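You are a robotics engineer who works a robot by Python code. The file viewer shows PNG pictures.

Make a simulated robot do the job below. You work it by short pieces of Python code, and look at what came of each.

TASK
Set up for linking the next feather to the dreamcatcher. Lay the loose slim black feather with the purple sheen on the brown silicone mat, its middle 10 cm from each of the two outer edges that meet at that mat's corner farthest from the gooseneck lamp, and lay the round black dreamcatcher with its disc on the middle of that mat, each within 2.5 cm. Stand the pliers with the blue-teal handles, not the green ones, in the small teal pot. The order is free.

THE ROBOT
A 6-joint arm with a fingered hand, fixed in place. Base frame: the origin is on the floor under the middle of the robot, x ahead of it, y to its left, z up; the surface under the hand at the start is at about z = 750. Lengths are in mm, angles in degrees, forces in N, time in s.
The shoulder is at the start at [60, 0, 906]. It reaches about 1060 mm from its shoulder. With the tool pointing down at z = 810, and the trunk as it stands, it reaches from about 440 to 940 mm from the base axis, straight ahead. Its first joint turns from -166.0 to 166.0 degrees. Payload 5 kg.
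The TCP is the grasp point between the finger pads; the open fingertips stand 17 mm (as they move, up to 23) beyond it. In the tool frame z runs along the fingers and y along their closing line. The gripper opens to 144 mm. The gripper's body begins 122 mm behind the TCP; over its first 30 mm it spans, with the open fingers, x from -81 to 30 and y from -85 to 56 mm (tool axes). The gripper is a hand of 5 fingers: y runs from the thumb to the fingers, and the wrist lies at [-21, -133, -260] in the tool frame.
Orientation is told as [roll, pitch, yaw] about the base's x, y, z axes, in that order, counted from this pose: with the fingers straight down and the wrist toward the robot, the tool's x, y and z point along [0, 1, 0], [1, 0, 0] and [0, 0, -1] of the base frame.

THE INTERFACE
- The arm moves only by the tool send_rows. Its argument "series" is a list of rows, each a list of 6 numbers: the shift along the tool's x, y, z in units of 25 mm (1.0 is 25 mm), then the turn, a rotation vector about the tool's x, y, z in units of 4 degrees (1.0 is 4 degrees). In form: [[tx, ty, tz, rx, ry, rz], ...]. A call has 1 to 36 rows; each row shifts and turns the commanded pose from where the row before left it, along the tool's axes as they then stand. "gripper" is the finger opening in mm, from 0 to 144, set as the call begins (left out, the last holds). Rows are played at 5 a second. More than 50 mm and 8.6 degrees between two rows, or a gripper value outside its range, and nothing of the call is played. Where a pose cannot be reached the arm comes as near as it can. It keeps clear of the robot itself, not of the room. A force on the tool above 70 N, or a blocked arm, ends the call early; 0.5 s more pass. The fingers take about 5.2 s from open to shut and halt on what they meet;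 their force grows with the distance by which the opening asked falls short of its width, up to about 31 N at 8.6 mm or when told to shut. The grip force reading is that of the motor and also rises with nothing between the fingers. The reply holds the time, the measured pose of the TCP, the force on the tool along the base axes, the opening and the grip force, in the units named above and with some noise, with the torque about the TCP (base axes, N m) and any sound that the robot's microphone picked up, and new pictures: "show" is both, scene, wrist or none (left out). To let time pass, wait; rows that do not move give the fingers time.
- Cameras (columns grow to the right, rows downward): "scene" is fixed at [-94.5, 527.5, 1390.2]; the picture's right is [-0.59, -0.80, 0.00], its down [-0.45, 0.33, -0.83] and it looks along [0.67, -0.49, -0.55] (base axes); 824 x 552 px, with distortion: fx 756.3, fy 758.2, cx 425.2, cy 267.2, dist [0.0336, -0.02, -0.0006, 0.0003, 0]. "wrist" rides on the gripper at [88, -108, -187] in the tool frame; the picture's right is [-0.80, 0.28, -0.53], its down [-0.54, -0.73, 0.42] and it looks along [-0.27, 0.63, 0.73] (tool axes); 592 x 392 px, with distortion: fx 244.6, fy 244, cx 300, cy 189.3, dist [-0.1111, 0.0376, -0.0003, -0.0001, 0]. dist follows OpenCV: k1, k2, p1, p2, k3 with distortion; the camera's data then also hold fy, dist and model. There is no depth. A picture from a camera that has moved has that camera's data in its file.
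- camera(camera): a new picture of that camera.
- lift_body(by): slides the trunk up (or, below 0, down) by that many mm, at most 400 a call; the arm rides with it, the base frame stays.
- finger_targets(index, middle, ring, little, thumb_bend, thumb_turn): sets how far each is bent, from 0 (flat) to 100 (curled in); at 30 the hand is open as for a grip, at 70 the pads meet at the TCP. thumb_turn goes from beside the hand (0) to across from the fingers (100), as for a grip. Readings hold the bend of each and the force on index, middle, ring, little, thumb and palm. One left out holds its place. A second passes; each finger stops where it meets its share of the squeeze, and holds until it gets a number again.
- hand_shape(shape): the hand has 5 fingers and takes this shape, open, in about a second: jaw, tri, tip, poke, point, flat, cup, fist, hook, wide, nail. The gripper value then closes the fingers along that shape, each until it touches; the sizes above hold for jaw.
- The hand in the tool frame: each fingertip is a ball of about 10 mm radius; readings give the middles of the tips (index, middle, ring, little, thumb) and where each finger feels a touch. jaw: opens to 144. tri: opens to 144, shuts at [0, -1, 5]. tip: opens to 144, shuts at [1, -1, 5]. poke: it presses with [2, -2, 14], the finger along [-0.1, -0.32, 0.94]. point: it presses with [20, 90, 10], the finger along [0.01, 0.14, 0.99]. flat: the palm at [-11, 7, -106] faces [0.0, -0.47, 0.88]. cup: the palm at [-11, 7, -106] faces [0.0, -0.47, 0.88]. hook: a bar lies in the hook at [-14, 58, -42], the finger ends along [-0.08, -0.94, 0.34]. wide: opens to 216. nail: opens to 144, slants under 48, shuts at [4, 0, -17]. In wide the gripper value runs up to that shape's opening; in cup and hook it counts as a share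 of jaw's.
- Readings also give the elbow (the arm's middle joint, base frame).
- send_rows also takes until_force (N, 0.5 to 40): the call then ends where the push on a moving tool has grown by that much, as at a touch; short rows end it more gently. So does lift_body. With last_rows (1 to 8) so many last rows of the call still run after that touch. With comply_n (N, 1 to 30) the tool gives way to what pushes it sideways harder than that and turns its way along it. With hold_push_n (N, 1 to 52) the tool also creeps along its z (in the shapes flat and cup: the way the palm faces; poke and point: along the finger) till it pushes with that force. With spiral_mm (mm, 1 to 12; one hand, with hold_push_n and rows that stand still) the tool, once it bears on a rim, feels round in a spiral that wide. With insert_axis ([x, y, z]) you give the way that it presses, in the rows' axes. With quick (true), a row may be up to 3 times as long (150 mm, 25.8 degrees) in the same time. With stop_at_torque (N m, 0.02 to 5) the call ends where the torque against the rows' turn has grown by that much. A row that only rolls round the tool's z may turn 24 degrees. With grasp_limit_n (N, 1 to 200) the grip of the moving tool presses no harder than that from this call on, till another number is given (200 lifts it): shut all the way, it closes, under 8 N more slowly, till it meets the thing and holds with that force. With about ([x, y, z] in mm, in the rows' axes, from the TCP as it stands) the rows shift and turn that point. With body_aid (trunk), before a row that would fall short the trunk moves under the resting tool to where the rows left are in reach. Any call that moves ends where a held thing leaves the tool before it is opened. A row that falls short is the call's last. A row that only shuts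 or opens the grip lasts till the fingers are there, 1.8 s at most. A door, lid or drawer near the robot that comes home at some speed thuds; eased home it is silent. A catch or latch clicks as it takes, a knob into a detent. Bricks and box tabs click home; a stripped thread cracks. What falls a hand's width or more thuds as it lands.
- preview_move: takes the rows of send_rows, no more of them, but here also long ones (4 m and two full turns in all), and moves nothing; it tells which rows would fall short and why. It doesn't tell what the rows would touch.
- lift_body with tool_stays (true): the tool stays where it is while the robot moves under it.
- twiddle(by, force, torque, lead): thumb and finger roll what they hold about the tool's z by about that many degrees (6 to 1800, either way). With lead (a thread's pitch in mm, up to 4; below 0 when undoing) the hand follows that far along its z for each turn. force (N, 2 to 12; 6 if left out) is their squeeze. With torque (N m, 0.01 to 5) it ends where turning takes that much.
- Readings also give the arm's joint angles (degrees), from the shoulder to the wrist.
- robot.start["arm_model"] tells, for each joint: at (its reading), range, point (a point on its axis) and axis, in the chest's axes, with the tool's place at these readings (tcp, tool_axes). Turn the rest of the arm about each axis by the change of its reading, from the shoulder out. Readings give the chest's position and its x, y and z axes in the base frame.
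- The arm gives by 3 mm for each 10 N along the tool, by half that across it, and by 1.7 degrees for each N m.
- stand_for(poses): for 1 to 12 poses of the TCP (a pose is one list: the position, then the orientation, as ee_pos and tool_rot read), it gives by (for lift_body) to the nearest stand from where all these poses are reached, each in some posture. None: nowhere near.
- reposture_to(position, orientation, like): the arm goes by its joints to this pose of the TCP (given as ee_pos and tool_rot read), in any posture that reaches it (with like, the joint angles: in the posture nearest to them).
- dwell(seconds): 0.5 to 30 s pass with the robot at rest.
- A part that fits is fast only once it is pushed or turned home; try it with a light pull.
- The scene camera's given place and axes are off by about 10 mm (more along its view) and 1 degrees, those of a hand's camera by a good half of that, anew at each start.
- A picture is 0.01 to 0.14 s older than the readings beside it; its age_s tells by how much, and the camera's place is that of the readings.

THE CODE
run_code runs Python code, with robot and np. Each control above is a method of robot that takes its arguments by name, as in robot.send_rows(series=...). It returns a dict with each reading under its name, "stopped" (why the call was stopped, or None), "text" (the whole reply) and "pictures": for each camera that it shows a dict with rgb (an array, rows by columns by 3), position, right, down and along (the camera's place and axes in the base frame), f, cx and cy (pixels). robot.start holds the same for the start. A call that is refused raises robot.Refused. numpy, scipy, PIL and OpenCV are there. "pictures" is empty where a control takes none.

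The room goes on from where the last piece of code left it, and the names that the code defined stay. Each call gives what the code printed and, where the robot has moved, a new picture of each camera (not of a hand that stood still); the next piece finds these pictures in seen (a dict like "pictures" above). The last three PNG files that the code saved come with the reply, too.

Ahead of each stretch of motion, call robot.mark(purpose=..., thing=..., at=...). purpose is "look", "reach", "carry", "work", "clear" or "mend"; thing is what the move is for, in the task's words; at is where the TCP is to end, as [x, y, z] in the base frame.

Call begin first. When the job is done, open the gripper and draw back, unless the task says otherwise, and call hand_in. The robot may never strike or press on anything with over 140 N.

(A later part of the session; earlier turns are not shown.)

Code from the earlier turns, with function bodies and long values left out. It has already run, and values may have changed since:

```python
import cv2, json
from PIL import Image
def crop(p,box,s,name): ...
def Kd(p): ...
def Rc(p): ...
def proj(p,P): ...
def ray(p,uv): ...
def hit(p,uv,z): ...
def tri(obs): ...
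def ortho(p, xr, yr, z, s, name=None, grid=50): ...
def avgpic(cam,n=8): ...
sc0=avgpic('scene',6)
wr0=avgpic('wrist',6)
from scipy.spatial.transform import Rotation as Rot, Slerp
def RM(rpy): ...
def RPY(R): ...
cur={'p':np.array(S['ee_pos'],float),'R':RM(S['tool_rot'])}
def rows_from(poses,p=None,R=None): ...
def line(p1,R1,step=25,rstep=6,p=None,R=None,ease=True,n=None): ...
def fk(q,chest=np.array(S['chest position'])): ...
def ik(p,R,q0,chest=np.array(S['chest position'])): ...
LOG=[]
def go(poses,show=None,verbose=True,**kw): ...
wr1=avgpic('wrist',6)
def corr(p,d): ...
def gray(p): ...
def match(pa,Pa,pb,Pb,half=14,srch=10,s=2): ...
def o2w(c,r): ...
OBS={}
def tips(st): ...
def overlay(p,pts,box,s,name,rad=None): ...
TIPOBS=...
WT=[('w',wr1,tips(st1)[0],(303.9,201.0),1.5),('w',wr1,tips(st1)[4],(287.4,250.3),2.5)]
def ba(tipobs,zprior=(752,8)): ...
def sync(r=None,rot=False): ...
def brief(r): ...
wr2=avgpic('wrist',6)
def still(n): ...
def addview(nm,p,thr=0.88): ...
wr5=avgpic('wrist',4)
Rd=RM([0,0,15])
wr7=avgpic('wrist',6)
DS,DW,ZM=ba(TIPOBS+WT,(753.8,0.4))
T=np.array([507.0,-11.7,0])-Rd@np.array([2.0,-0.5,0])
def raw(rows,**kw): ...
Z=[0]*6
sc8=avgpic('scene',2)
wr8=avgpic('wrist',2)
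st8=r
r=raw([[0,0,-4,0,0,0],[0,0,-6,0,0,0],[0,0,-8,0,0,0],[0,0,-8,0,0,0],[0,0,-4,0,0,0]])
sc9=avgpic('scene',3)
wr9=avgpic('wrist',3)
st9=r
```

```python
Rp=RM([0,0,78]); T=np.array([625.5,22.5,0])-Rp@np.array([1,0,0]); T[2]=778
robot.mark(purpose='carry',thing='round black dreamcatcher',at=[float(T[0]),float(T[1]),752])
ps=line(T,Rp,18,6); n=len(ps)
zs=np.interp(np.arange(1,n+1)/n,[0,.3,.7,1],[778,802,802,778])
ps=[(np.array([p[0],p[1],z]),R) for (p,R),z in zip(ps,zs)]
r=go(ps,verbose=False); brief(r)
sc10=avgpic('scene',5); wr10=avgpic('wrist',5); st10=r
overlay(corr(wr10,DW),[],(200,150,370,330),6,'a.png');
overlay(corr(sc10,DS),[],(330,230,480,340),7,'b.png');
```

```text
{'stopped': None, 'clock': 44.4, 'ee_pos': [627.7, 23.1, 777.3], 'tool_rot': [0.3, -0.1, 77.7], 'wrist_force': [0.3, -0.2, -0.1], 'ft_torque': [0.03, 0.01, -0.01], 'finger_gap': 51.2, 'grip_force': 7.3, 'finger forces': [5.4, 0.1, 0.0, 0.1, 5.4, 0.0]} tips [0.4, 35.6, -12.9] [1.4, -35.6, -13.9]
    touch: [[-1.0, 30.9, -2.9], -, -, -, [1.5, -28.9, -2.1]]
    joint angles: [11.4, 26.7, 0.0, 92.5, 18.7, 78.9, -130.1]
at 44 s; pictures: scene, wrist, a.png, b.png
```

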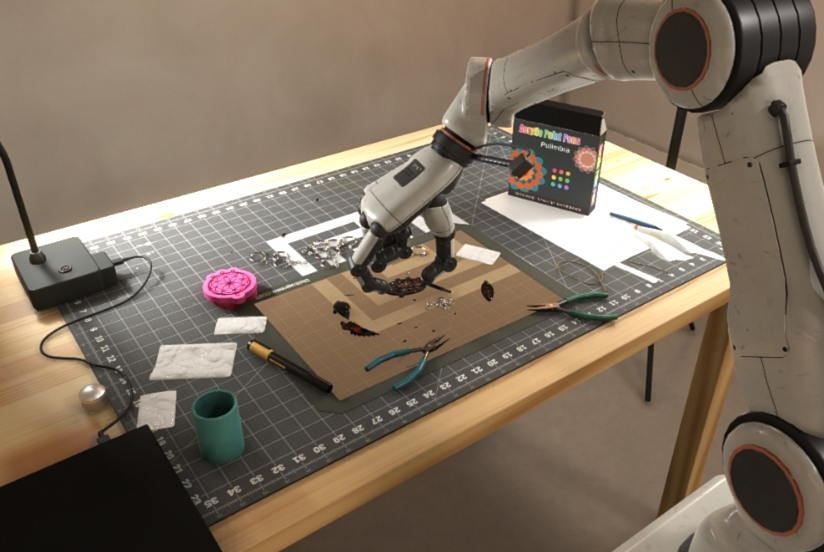

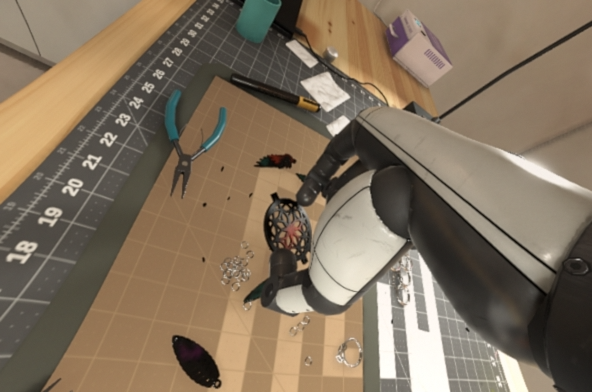

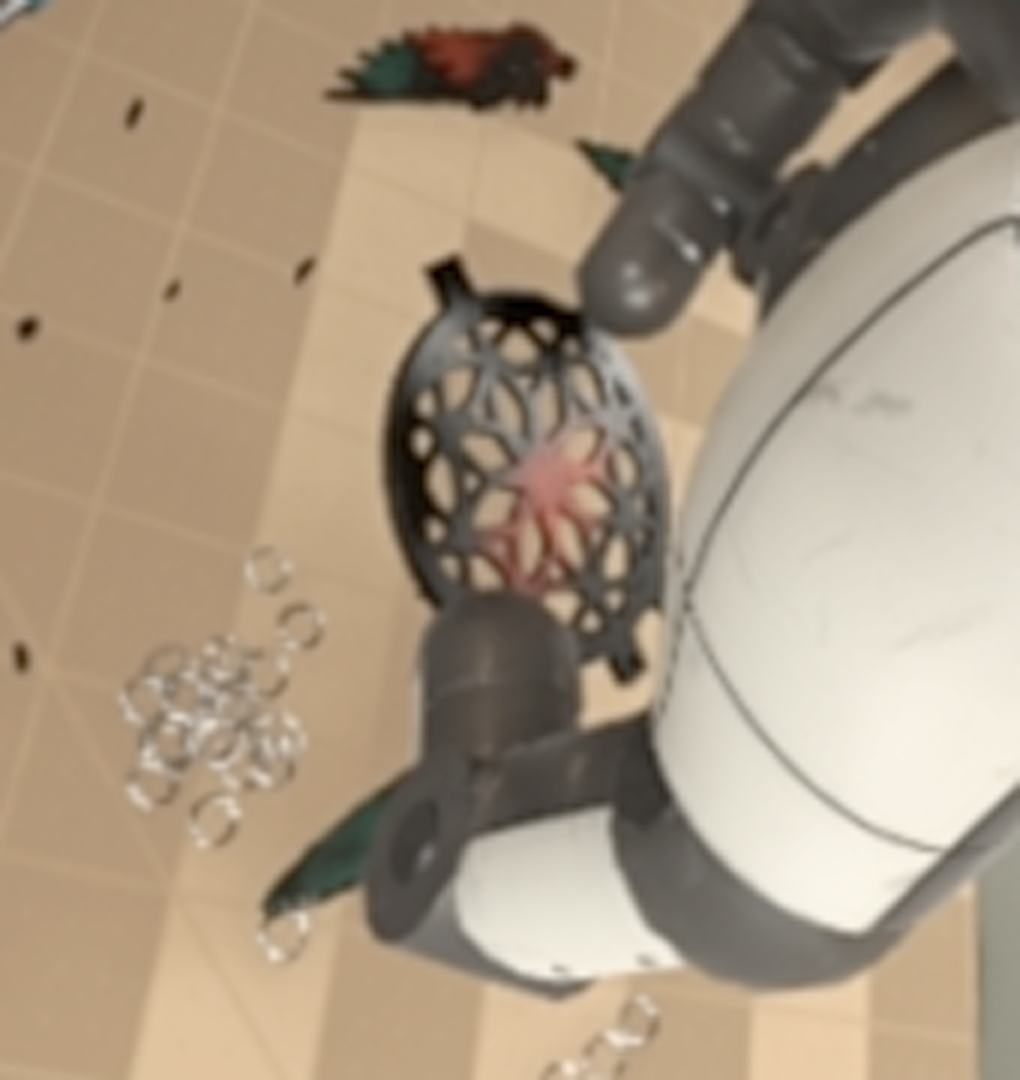

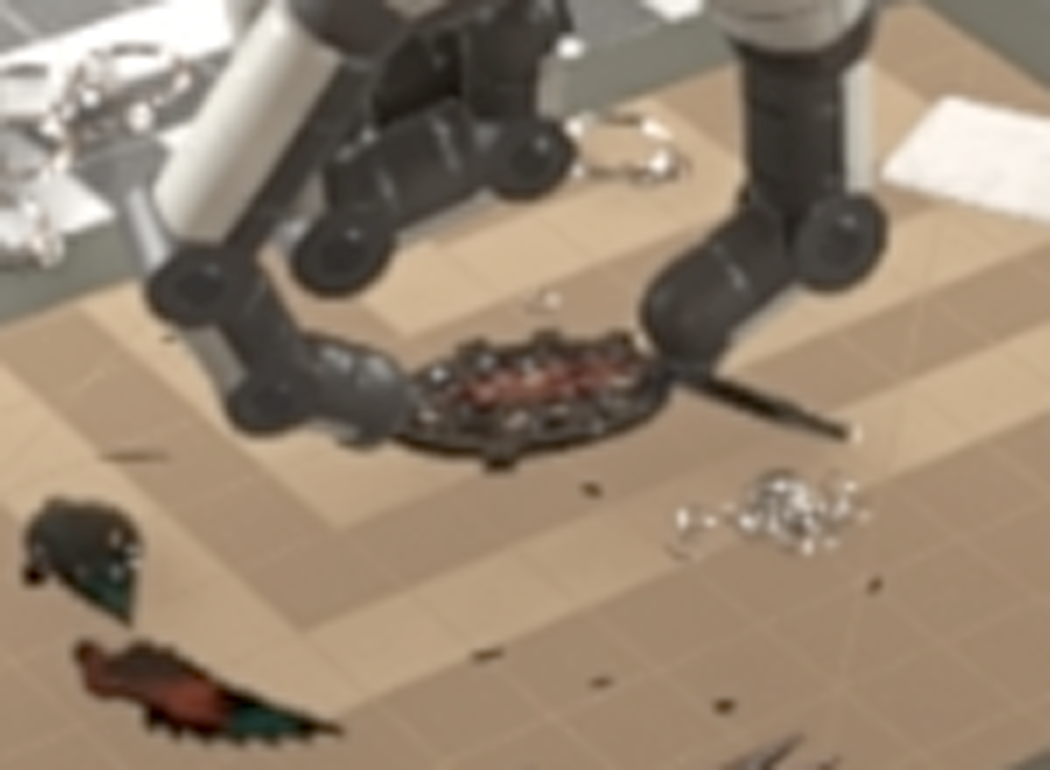

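```python
a=ortho(corr(wr2,DW),(560,700),(-80,30),755,6,grid=10);b=ortho(corr(wr10,DW),(560,700),(-80,30),755,6,grid=10)
Image.fromarray(np.hstack([a,b])).save('a.png')
a=ortho(corr(sc0,DS),(560,700),(-80,30),755,6,grid=10);b=ortho(corr(sc10,DS),(560,700),(-80,30),755,6,grid=10)
Image.fromarray(np.hstack([a,b])).save('b.png')
def px(c,r,box,s): return ((c+.5)/s-.5+box[0],(r+.5)/s-.5+box[1])
W=corr(wr10,DW);Sx=corr(sc10,DS)
for nm,w,s in [('ftip',(268,915),(850,435)),('loop',(443,265),(500,462)),('centre',(548,483),(530,392)),('midtab',(626,668),(548,338))]:
    print(nm,tri([(W,px(*w,(200,150),6)),(Sx,px(*s,(330,230),7))]))
```

```text
ftip (array([605.94, -42.97, 755.97]), [0.635224400202268, 0.6352244002023146])
loop (array([600.98,  48.71, 789.31]), [0.513218817588068, 0.5132188175879414])
centre (array([627.64,  23.23, 781.42]), [0.9762445111361753, 0.9762445111360218])
midtab (array([651.08,   1.54, 772.86]), [0.24781586147224208, 0.24781586147241955])
at 44 s; pictures: a.png, b.png
```

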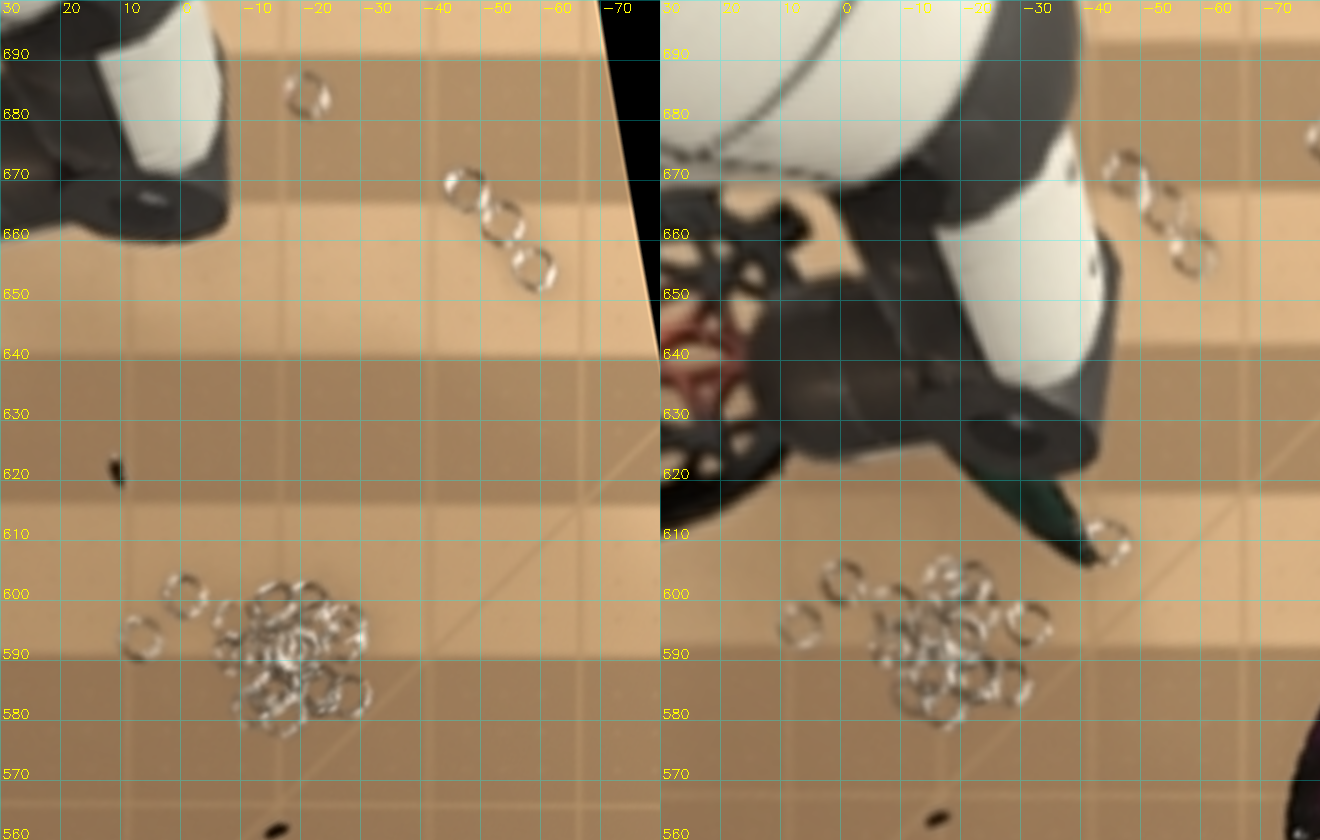

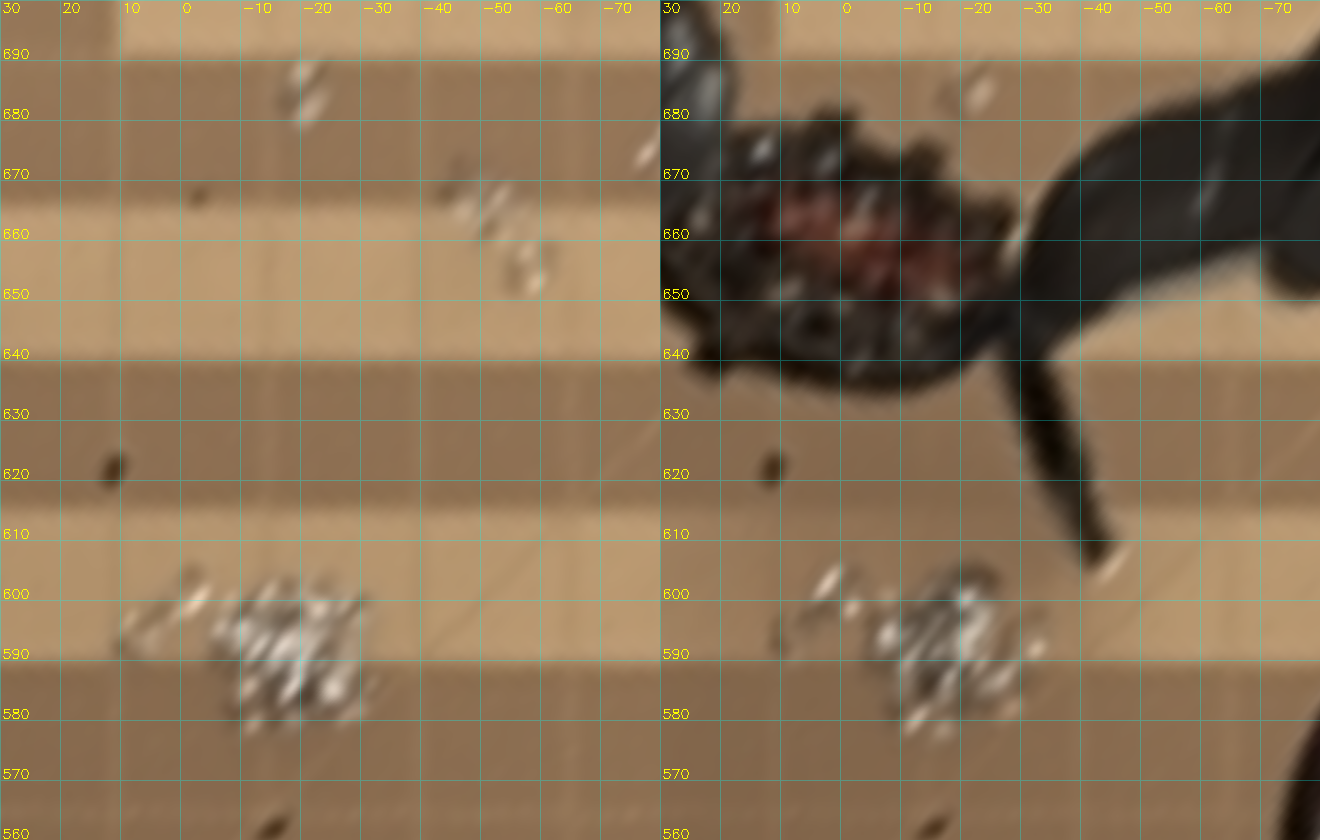

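```python
robot.mark(purpose='carry',thing='round black dreamcatcher',at=[628,24,753])
sync()
ps=line([628,24,760],cur['R'],n=4,ease=False); ps+=line([628,24,753],cur['R'],p=ps[-1][0],n=4,ease=False)
r=go(ps,verbose=False,until_force=3); brief(r)
sc11=avgpic('scene',3); wr11=avgpic('wrist',3); st11=r
overlay(corr(wr11,DW),[],(200,150,370,330),6,'a.png');
overlay(corr(sc11,DS),[],(330,230,480,340),7,'b.png');
```

```text
{'stopped': None, 'clock': 46.6, 'ee_pos': [628.1, 23.7, 754.1], 'tool_rot': [0.2, -0.1, 77.5], 'wrist_force': [0.5, 0.2, 0.8], 'ft_torque': [0.02, 0.0, -0.02], 'finger_gap': 51.2, 'grip_force': 6.9, 'finger forces': [5.2, 0.0, 0.0, 0.0, 5.2, 0.0]} tips [1.7, 36.1, -13.0] [1.9, -36.6, -15.0]
    touch: [[-1.1, 31.4, -2.2], -, -, -, [1.2, -29.9, -2.9]]
    joint angles: [11.3, 28.3, 0.0, 93.7, 20.6, 76.2, -131.2]
at 47 s; pictures: scene, wrist, a.png, b.png
```

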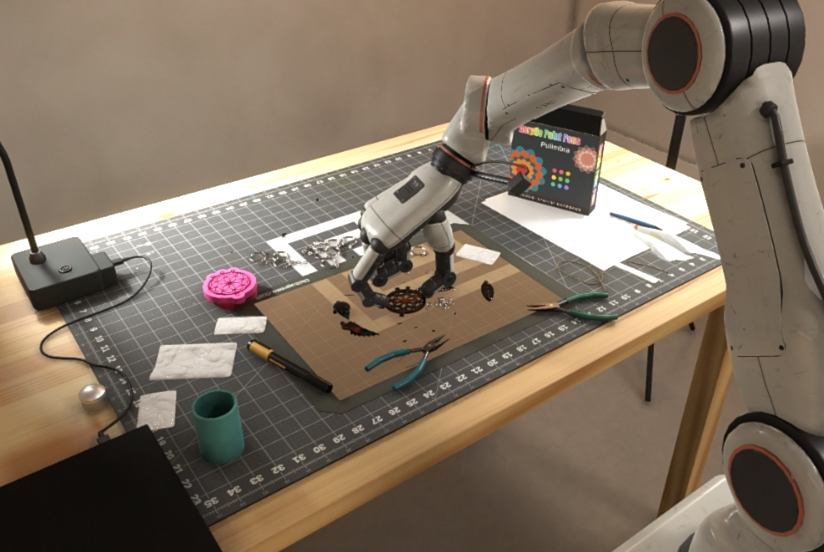

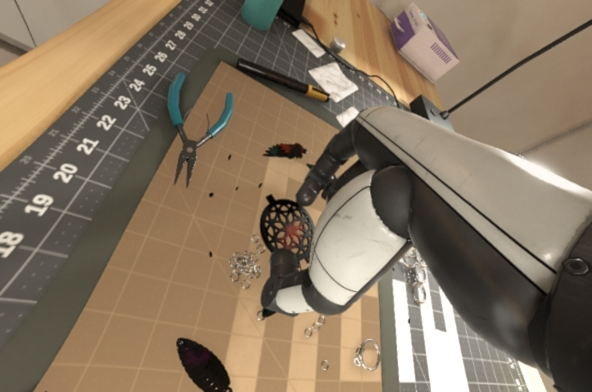

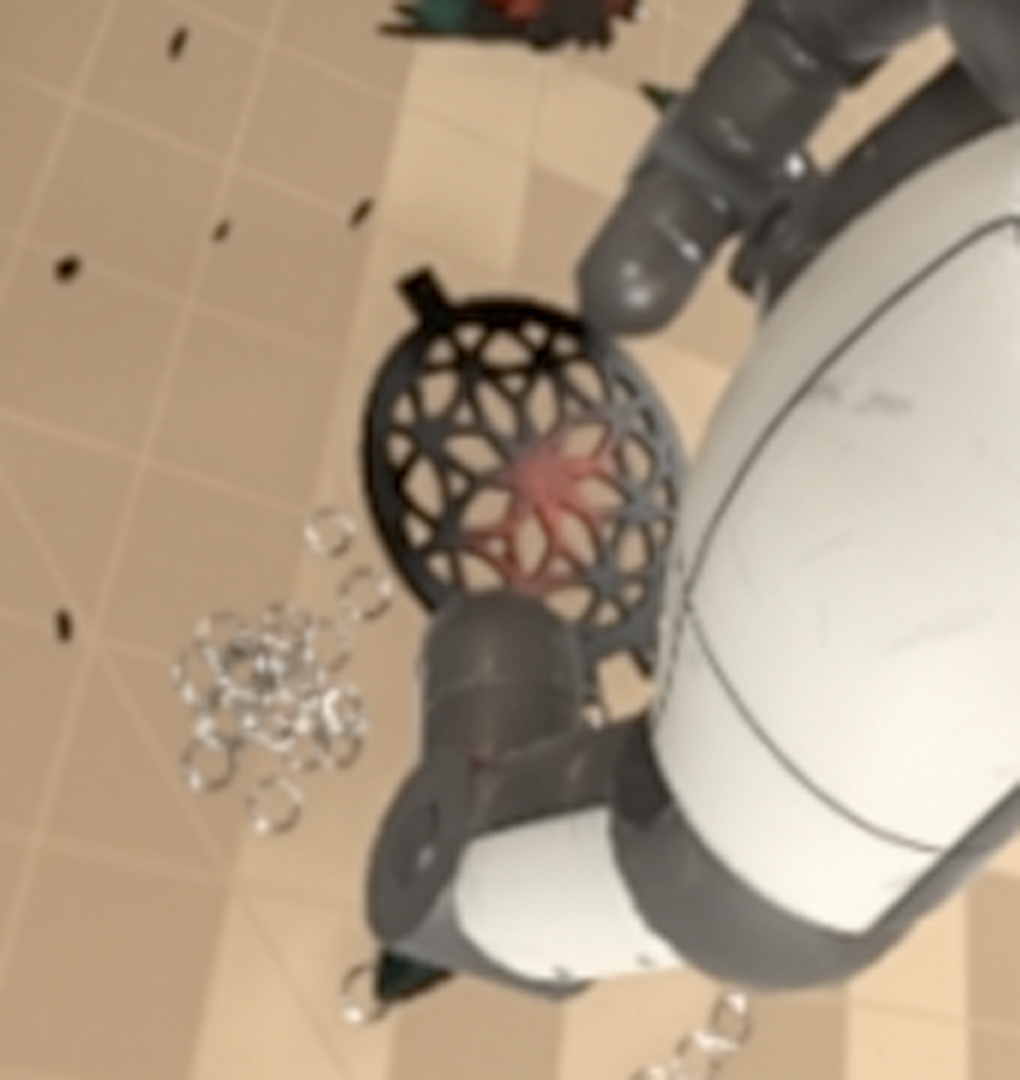

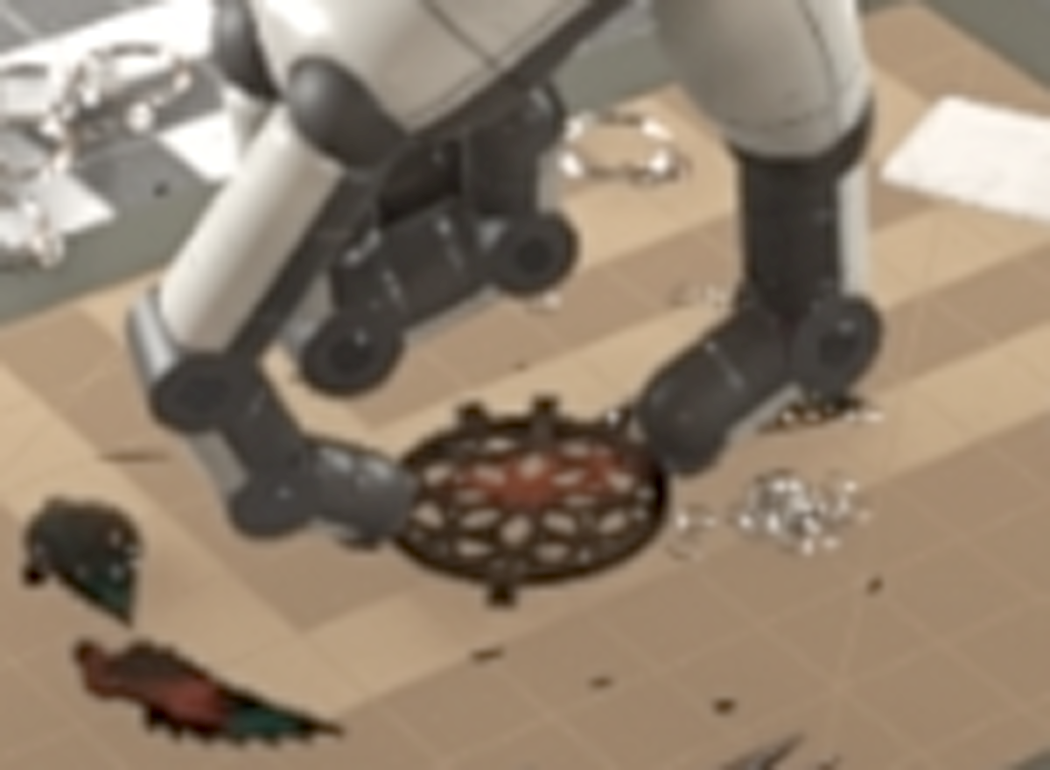

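```python
print('ring',hit(corr(wr11,DW),px(365,993,(200,150),6),755))
robot.mark(purpose='clear',thing='round black dreamcatcher',at=[628,24,795])
sync()
r=go([(cur['p']+[0,0,0.7],cur['R']),(cur['p']+[0,0,1.8],cur['R']),(cur['p']+[0,0,2],cur['R'])],verbose=False,gripper=56); brief(r)
r=go(line(cur['p']+[0,0,40],cur['R'],n=6),verbose=False); brief(r)
sc12=avgpic('scene',5); wr12=avgpic('wrist',5); st12=r
a=ortho(corr(wr12,DW),(560,700),(-120,70),755,6,'a.png',grid=10)
a=ortho(corr(sc12,DS),(560,700),(-120,70),755,6,'b.png',grid=10)
```

```text
ring [[611.1  -52.44 755.  ]]
{'stopped': None, 'clock': 48.0, 'ee_pos': [627.5, 23.3, 756.8], 'tool_rot': [0.2, -0.1, 77.5], 'wrist_force': [-0.3, 0.7, 3.3], 'ft_torque': [0.0, 0.0, 0.04], 'finger_gap': 56.1, 'grip_force': 0.1, 'finger forces': [1.5, 0.0, 0.1, 0.1, 1.9, 0.0]} tips [0.2, 38.1, -7.9] [-1.3, -37.7, -10.2]
    touch: [[4.8, 35.2, 3.9], -, -, -, [-5.9, -33.7, 3.4]]
    joint angles: [11.3, 28.0, 0.0, 93.5, 20.3, 76.5, -131.1]
{'stopped': None, 'clock': 49.8, 'ee_pos': [627.7, 23.0, 795.3], 'tool_rot': [0.2, -0.1, 77.5], 'wrist_force': [-0.8, 0.4, 0.3], 'ft_torque': [0.01, 0.04, 0.01], 'finger_gap': 56.1, 'grip_force': 0.0, 'finger forces': [0.0, 0.0, 0.0, 0.1, 0.0, 0.1]} tips [0.4, 38.2, -8.8] [0.0, -39.4, -9.9]
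    joint angles: [11.3, 25.4, 0.0, 91.6, 17.6, 80.7, -129.3]
at 50 s; pictures: scene, wrist, a.png, b.png
```

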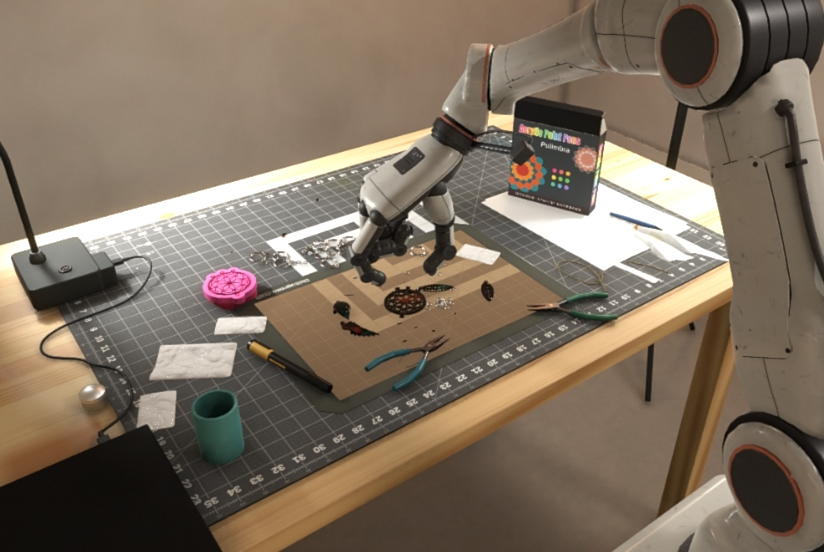

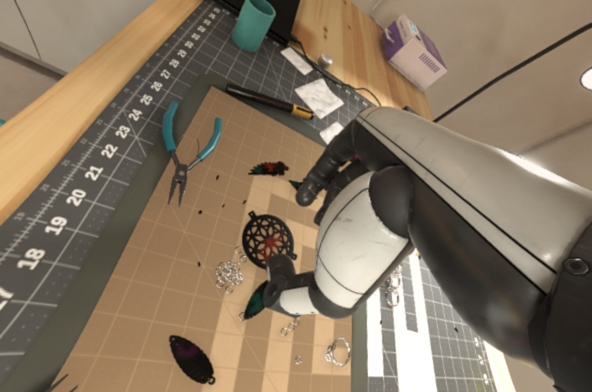

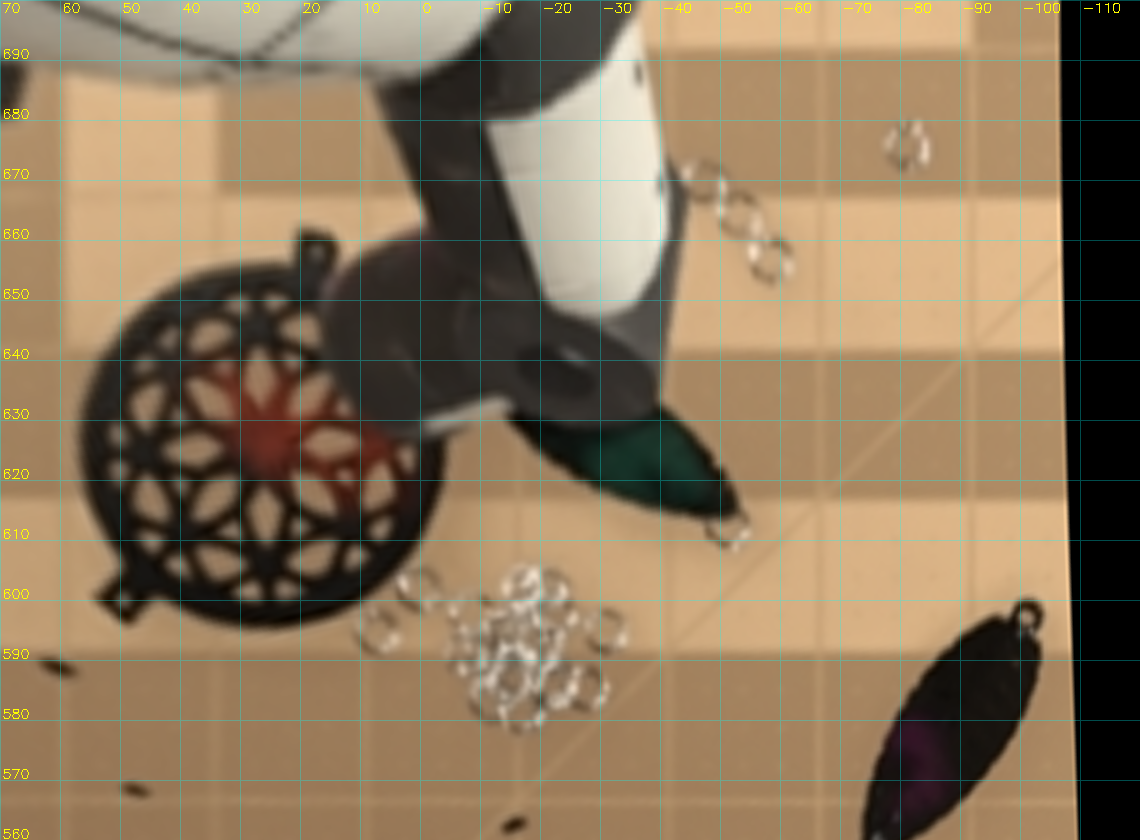

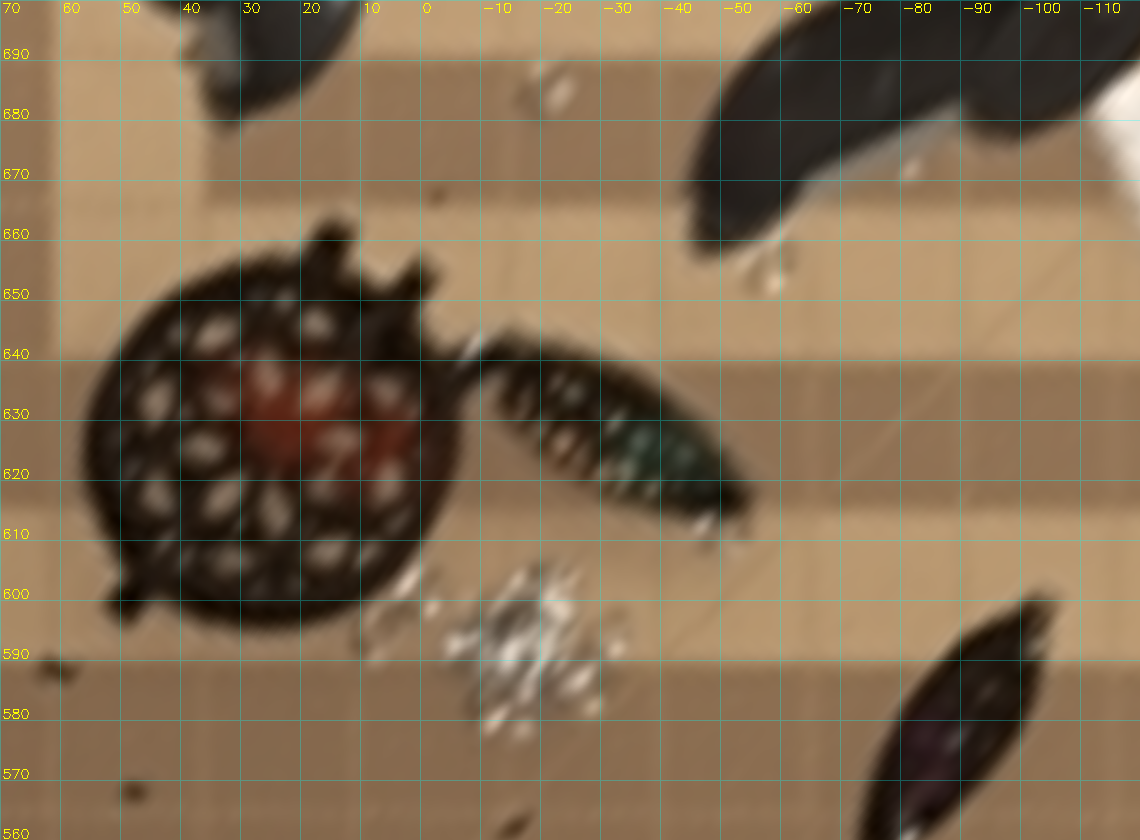

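```python
addview('w12',wr12); OBS['w12'].pop(14,None)
DS,DW,ZM=ba(TIPOBS+WT,(753.8,0.4))
ims=[ortho(corr(p,d),(460,555),(15,170),758,4.4,grid=10) for p,d in ((wr12,DW),(wr7,DW),(wr1,DW),(sc12,DS))]
Image.fromarray(np.vstack([np.hstack(ims[:2]),np.hstack(ims[2:])])).save('a.png')
def potov(p,box,s,c,R,z0,z1,Ri):
    im=overlay(p,[],box,s,None); t=np.linspace(0,2*np.pi,60)
    for z,rr in ((z0,R),(z1,R),(z1,Ri)):
        C=(proj(p,np.c_[c[0]+rr*np.cos(t),c[1]+rr*np.sin(t),np.full(60,z)])-box[:2]+.5)*s-.5
        cv2.polylines(im,[C.round().astype(np.int32)],True,(255,0,0),1)
    return im
def potfig(c,R,z1,Ri):
    ims=[potov(corr(sc12,DS),(175,380,265,470),6,c,R,753,z1,Ri),potov(corr(wr0,DW),(120,194,180,254),9,c,R,753,z1,Ri),potov(corr(wr1,DW),(226,10,286,70),9,c,R,753,z1,Ri),potov(corr(wr12,DW),(224,0,284,60),9,c,R,753,z1,Ri)]
    Image.fromarray(np.vstack([np.hstack(ims[:2]),np.hstack(ims[2:])])).save('b.png')
X=tri([(corr(sc12,DS),(215,404.5)),(corr(wr0,DW),(150,217.5))]); print(X)
potfig(X[0][:2],23,X[0][2],20.5)
```

```text
w12 [0, 7, 15, 16, 25, 26, 27, 28, 29, 30, 31, 32, 33, 34, 35, 36, 37, 38, 39, 40]
scene [ 0.45 10.11 -0.07 -0.81 -0.3   0.42] [2.1  0.61 1.61 0.03 0.13 0.09]
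wrist [ 9.53  7.26 -2.35  0.41 -0.35 -0.25] [0.68 0.52 0.67 0.08 0.09 0.11]
z [754.3    1.19] [0.43 0.08] rms 0.9183762880193928
views [[ 0.   -0.62 -0.31 -0.04 -0.02 -0.02]
 [ 0.09 -0.08 -0.07 -0.02 -0.01 -0.02]
 [ 0.45  0.23  0.08 -0.03 -0.02  0.05]
 [ 0.39 -0.12  0.91  0.01 -0.04 -0.01]
 [-0.77 -0.05 -0.78  0.01  0.08  0.01]
 [-0.    0.3   0.39  0.03  0.01  0.02]
 [-0.22  0.04 -0.09  0.02  0.01 -0.03]]
tips [-1.79 -0.4  -0.87 -1.34 -0.93 -1.27 -0.46 -1.07  1.3   0.28  0.46 -0.53 -0.51  1.42  0.29  1.32]
(array([516.16, 349.57, 817.97]), [0.23746113388396087, 0.23746113388396517])
at 50 s; pictures: a.png, b.png
```

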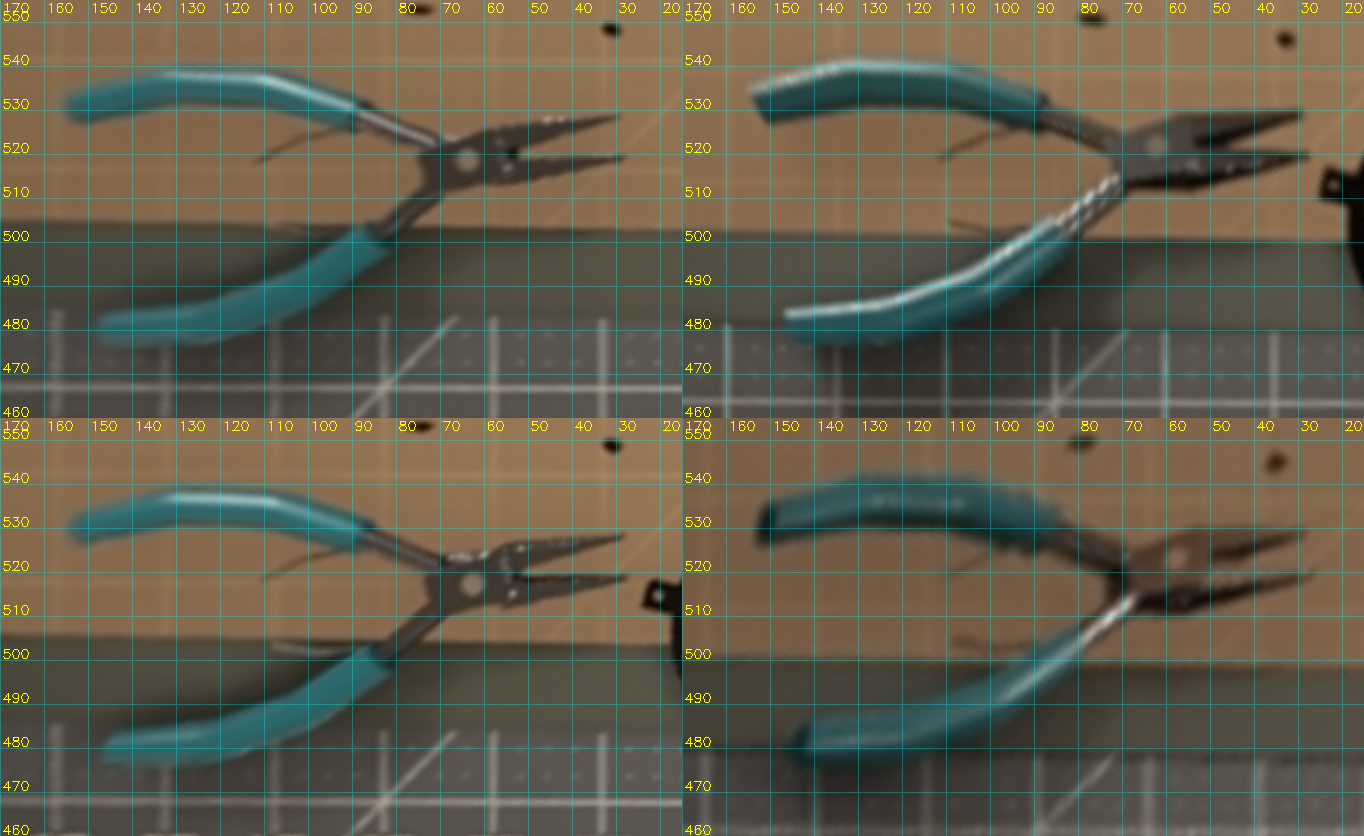

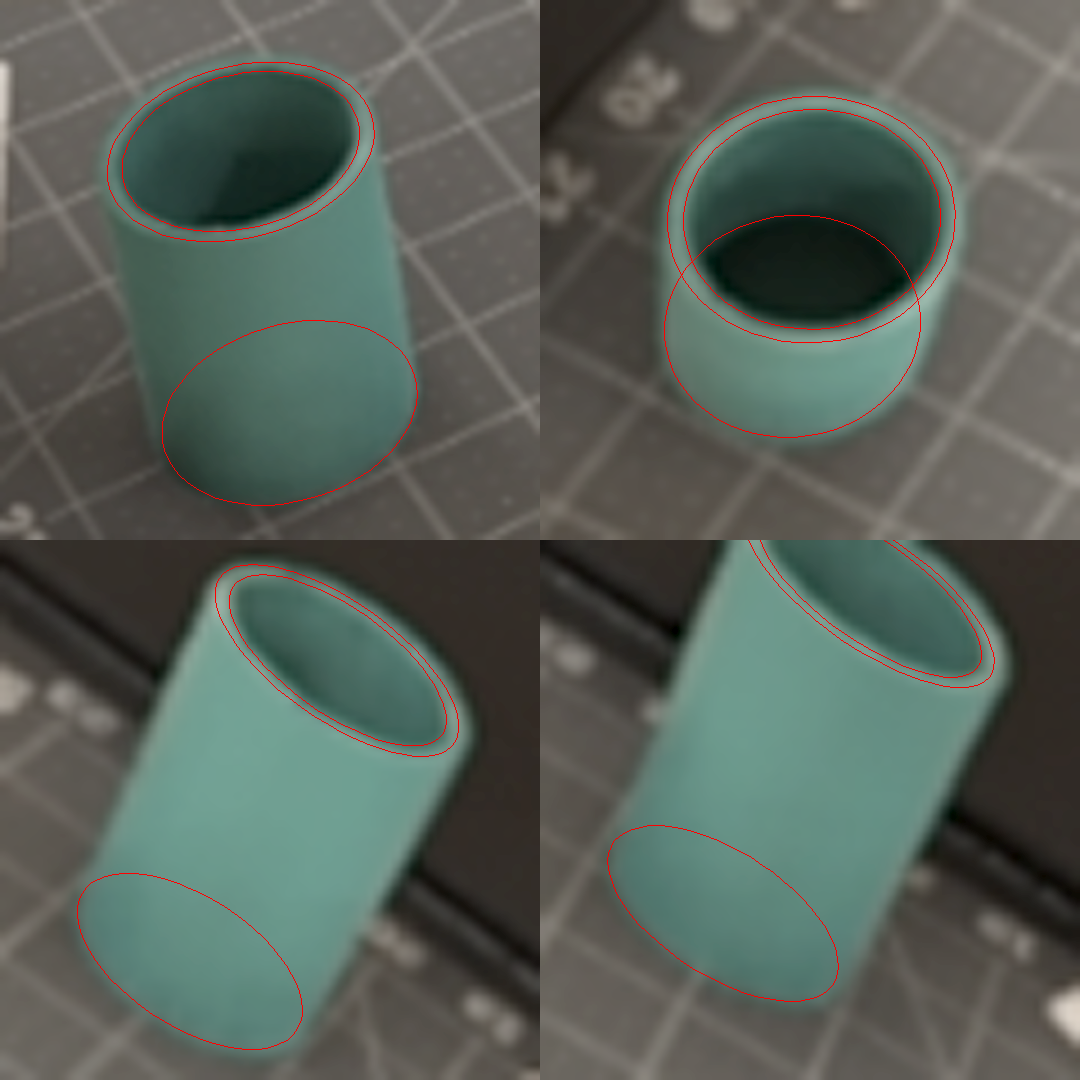

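```python
print('laptop',tri([(corr(sc12,DS),(147,425)),(corr(wr0,DW),(143,183))]))
print('lamp head',tri([(corr(wr1,DW),(578,185)),(corr(wr12,DW),(594,78))]), ray(corr(wr12,DW),(590,78)),corr(wr12,DW)['position'])
# lamp head by its mirror image on the mat (wr7 / wr9 / wr5)
for p,uv in ((wr7,(245,55)),(wr5,(345,115))):
    w=corr(p,DW); H=hit(w,uv,754)[0]; v=ray(w,uv)[0]*[1,1,-1]; print('glint',H,v,[H+v*(z-754)/v[2] for z in (1100,1200,1300)])
def Rfin(psi,a):
    h=np.array([np.cos(np.radians(psi)),np.sin(np.radians(psi)),0]); u=np.array([0,0,1.]); a=np.radians(a)
    z=h*np.cos(a)-u*np.sin(a); x=u*np.cos(a)+h*np.sin(a)
    return np.c_[x,np.cross(z,x),z]
np.set_printoptions(precision=0)
Rg=RM([0,0,2]); Pg=np.array([536,122,750.])
qg,e=ik(Pg,Rg,LOG[-1]['joint angles']); print('grasp',qg,e)
for psi in range(-90,181,15):
    q=qg.copy(); worst=0; trav=np.zeros(7)
    ps=line([536,122,850],Rg,p=Pg,R=Rg,n=4,ease=False); ps+=line([516,350,935],Rfin(psi,12),p=ps[-1][0],R=Rg,n=14,ease=False); ps+=line([516,350,855],Rfin(psi,12),p=ps[-1][0],R=ps[-1][1],n=3,ease=False)
    for p,R in ps:
        q2,e=ik(p,R,q); trav+=abs(q2-q); q=q2; worst=max(worst,e)
    pts=fk(q)[2]
    print(psi,'rot',round(np.degrees(Rot.from_matrix(Rg.T@Rfin(psi,12)).magnitude())),q,'err',round(worst),'trav',trav,'elbow',pts[3],'j5',pts[5],'j6',pts[6])
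np.set_printoptions(precision=2)
```

```text
laptop (array([582.62, 406.92, 767.86]), [1.6126010398135968, 1.6126010398136172])
lamp head (array([566.3 , -51.25, 996.16]), [11.80581162679924, 11.80581162679928]) [[0.76 0.64 0.1 ]] [528.79 -68.59 986.89]
glint [690.45 196.25 754.  ] [0.76 0.39 0.52] [array([1191.31,  456.57, 1100.  ]), array([1336.07,  531.8 , 1200.  ]), array([1480.83,  607.04, 1300.  ])]
glint [732.15  90.3  754.  ] [0.68 0.56 0.47] [array([1232.15,  498.03, 1100.  ]), array([1376.65,  615.87, 1200.  ]), array([1521.16,  733.71, 1300.  ])]
grasp [-15.  -2.   0. 134. -40.  16.  43.] 2.692887253441103e-13
-90 rot 178 [ -49.   53.    0.   64.  -84.  161. -172.] err 218 trav [ 39.  84.   0. 118. 114. 151. 215.] elbow [ 262.  231. 1086.] j5 [516. 519. 935.] j6 [489. 468. 895.]
-75 rot 170 [ -53.   53.    0.   65. -105.  164.  163.] err 171 trav [ 50.  79.   0.  84. 151. 148. 197.] elbow [ 243.  248. 1085.] j5 [469. 552. 922.] j6 [462. 489. 891.]
-60 rot 158 [ -57.   54.    0.   66. -116.  164.  155.] err 122 trav [ 49.  81.   0.  85. 140. 150. 186.] elbow [ 228.  260. 1082.] j5 [431. 574. 909.] j6 [437. 508. 885.]
-45 rot 147 [ -60.   54.    0.   68. -124.  164.  148.] err 67 trav [ 49.  83.   0.  86. 133. 153. 186.] elbow [ 214.  270. 1080.] j5 [397. 591. 898.] j6 [413. 525. 881.]
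-30 rot 136 [ -63.   53.    0.   72. -123.  156.  152.] err 8 trav [ 49.  82.   0.  84. 133. 162. 187.] elbow [ 197.  273. 1089.] j5 [358. 595. 888.] j6 [385. 531. 877.]
-15 rot 125 [ -66.   43.    0.   89. -111.  132.  172.] err 6 trav [ 51.  75.   0.  71. 111. 133. 182.] elbow [ 169.  249. 1136.] j5 [303. 551. 890.] j6 [344. 495. 878.]
0 rot 115 [ -68.   36.    0.   98. -111.  122.  172.] err 47 trav [ 52.  70.   0.  64. 103. 118. 179.] elbow [ 151.  225. 1167.] j5 [272. 523. 909.] j6 [323. 476. 898.]
15 rot 105 [ -68.   26.    0.  109. -109.  107.  172.] err 83 trav [ 53.  62.   0.  56. 108. 110. 179.] elbow [ 130.  178. 1207.] j5 [247. 474. 946.] j6 [306. 439. 931.]
30 rot 96 [ -66.   11.    0.  122. -106.   87.  172.] err 111 trav [ 51.  49.   0.  47. 114.  99. 179.] elbow [ 103.   98. 1245.] j5 [236. 398. 995.] j6 [299. 378. 974.]
45 rot 89 [ -58.   -4.    0.  133. -102.   60.  172.] err 127 trav [ 43.  34.   0.  36. 131.  90. 179.] elbow [  66.   12. 1261.] j5 [ 247.  307. 1037.] j6 [ 310.  306. 1007.]
60 rot 83 [ -33.   13.    0.  147.  164.   75. -119.] err 50 trav [ 18.  49.   0.  26. 204. 115. 174.] elbow [ 161.   66. 1240.] j5 [307. 161. 867.] j6 [368. 194. 858.]
75 rot 80 [ -27.    9.    0.  147.  149.   67. -110.] err 4 trav [ 17.  39.   0.  26. 195.  79. 153.] elbow [ 145.   44. 1248.] j5 [324. 135. 888.] j6 [379. 177. 877.]
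90 rot 78 [-15.  14.   0. 141. 117.  71. -99.] err 0 trav [ 13.  37.   0.  20. 158.  64. 142.] elbow [ 176.   33. 1240.] j5 [383.  91. 888.] j6 [425. 146. 877.]
105 rot 79 [ -9.  20.   0. 129.  91.  78. -92.] err 0 trav [ 14.  41.   0.  11. 132.  64. 134.] elbow [ 217.   27. 1223.] j5 [454.  65. 888.] j6 [481. 129. 877.]
120 rot 82 [ -7.  28.   0. 116.  71.  88. -87.] err 0 trav [ 16.  48.   0.  20. 111.  72. 129.] elbow [ 260.   26. 1198.] j5 [530.  59. 888.] j6 [539. 127. 877.]
135 rot 87 [ -7.  37.   0. 101.  53. 100. -85.] err 0 trav [ 17.  57.   0.  35.  93.  87. 128.] elbow [ 302.   33. 1164.] j5 [605.  73. 888.] j6 [596. 141. 877.]
150 rot 94 [-10.  46.   0.  84.  37. 115. -87.] err 0 trav [ 18.  66.   0.  52.  77. 105. 129.] elbow [ 338.   48. 1121.] j5 [674. 105. 888.] j6 [647. 169. 877.]
165 rot 103 [-13.  57.   0.  64.  19. 133. -93.] err 0 trav [ 19.  77.   0.  72.  71. 127. 135.] elbow [ 369.   72. 1066.] j5 [732. 154. 888.] j6 [690. 209. 877.]
180 rot 112 [ -17.   69.    0.   41.   -8.  164. -111.] err 16 trav [ 21.  89.   0.  93.  81. 148. 154.] elbow [389. 100. 995.] j5 [771. 214. 889.] j6 [717. 257. 877.]
at 50 s; pictures: none, as the robot has not moved
```

```python
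def totool(st,P): return (np.array(P)-st['ee_pos'])@RM(st['tool_rot'])
Sx=corr(sc11,DS)
for nm,q in (('PIP',(350,350)),('DIP',(535,245))):
    o=totool(st11,Sx['position']); v=ray(Sx,px(*q,(330,230),7))[0]@RM(st11['tool_rot']); print(nm,o+v*(-5-o[0])/v[0])
Rg=RM([0,0,-1]); T=np.array([536,126,0])-Rg@np.array([3.5,-0.8,0]); T[2]=768
robot.mark(purpose='reach',thing='pliers with the blue-teal handles',at=[float(T[0]),float(T[1]),748])
sync()
ps=line(T,Rg,22,7); n=len(ps)
zs=np.interp(np.arange(1,n+1)/n,[0,.55,1],[795,795,768])
ps=[(np.array([p[0],p[1],z]),R) for (p,R),z in zip(ps,zs)]
print(robot.preview_move(series=rows_from(ps))['text'])
r=go(ps,verbose=False,gripper=21); brief(r)
sc13=avgpic('scene',5); wr13=avgpic('wrist',5); st13=r
overlay(corr(wr13,DW),tips(st13)[[0,4]],(200,150,370,330),6,'a.png');
overlay(corr(sc13,DS),tips(st13)[[0,4]],(320,300,470,410),7,'b.png');
ortho(corr(wr13,DW),(460,580),(20,180),758.8,7,'c.png',grid=10);
```

```text
PIP [ -5.    35.19 -42.62]
DIP [ -5.    -4.77 -57.37]
every row is in reach
fingertips at the last pose, as now bent (base frame): [[574.0, 122.0, 778.0], [531.0, 111.0, 836.0], [527.0, 87.0, 848.0], [524.0, 71.0, 857.0], [497.0, 123.0, 779.0]]
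{'stopped': None, 'clock': 53.8, 'ee_pos': [536.0, 122.6, 768.5], 'tool_rot': [-0.2, -0.1, -0.4], 'wrist_force': [-0.7, -0.1, 0.3], 'ft_torque': [0.02, -0.02, 0.01], 'finger_gap': 21.4, 'grip_force': 0.1, 'finger forces': [0.1, 0.0, 0.0, 0.0, 0.1, 0.0]} tips [4.0, 21.3, -15.7] [2.7, -22.1, -17.5]
    joint angles: [-16.7, -3.7, 0.0, 133.4, -41.1, 20.6, 43.2]
at 54 s; pictures: scene, wrist, a.png, b.png, c.png
```

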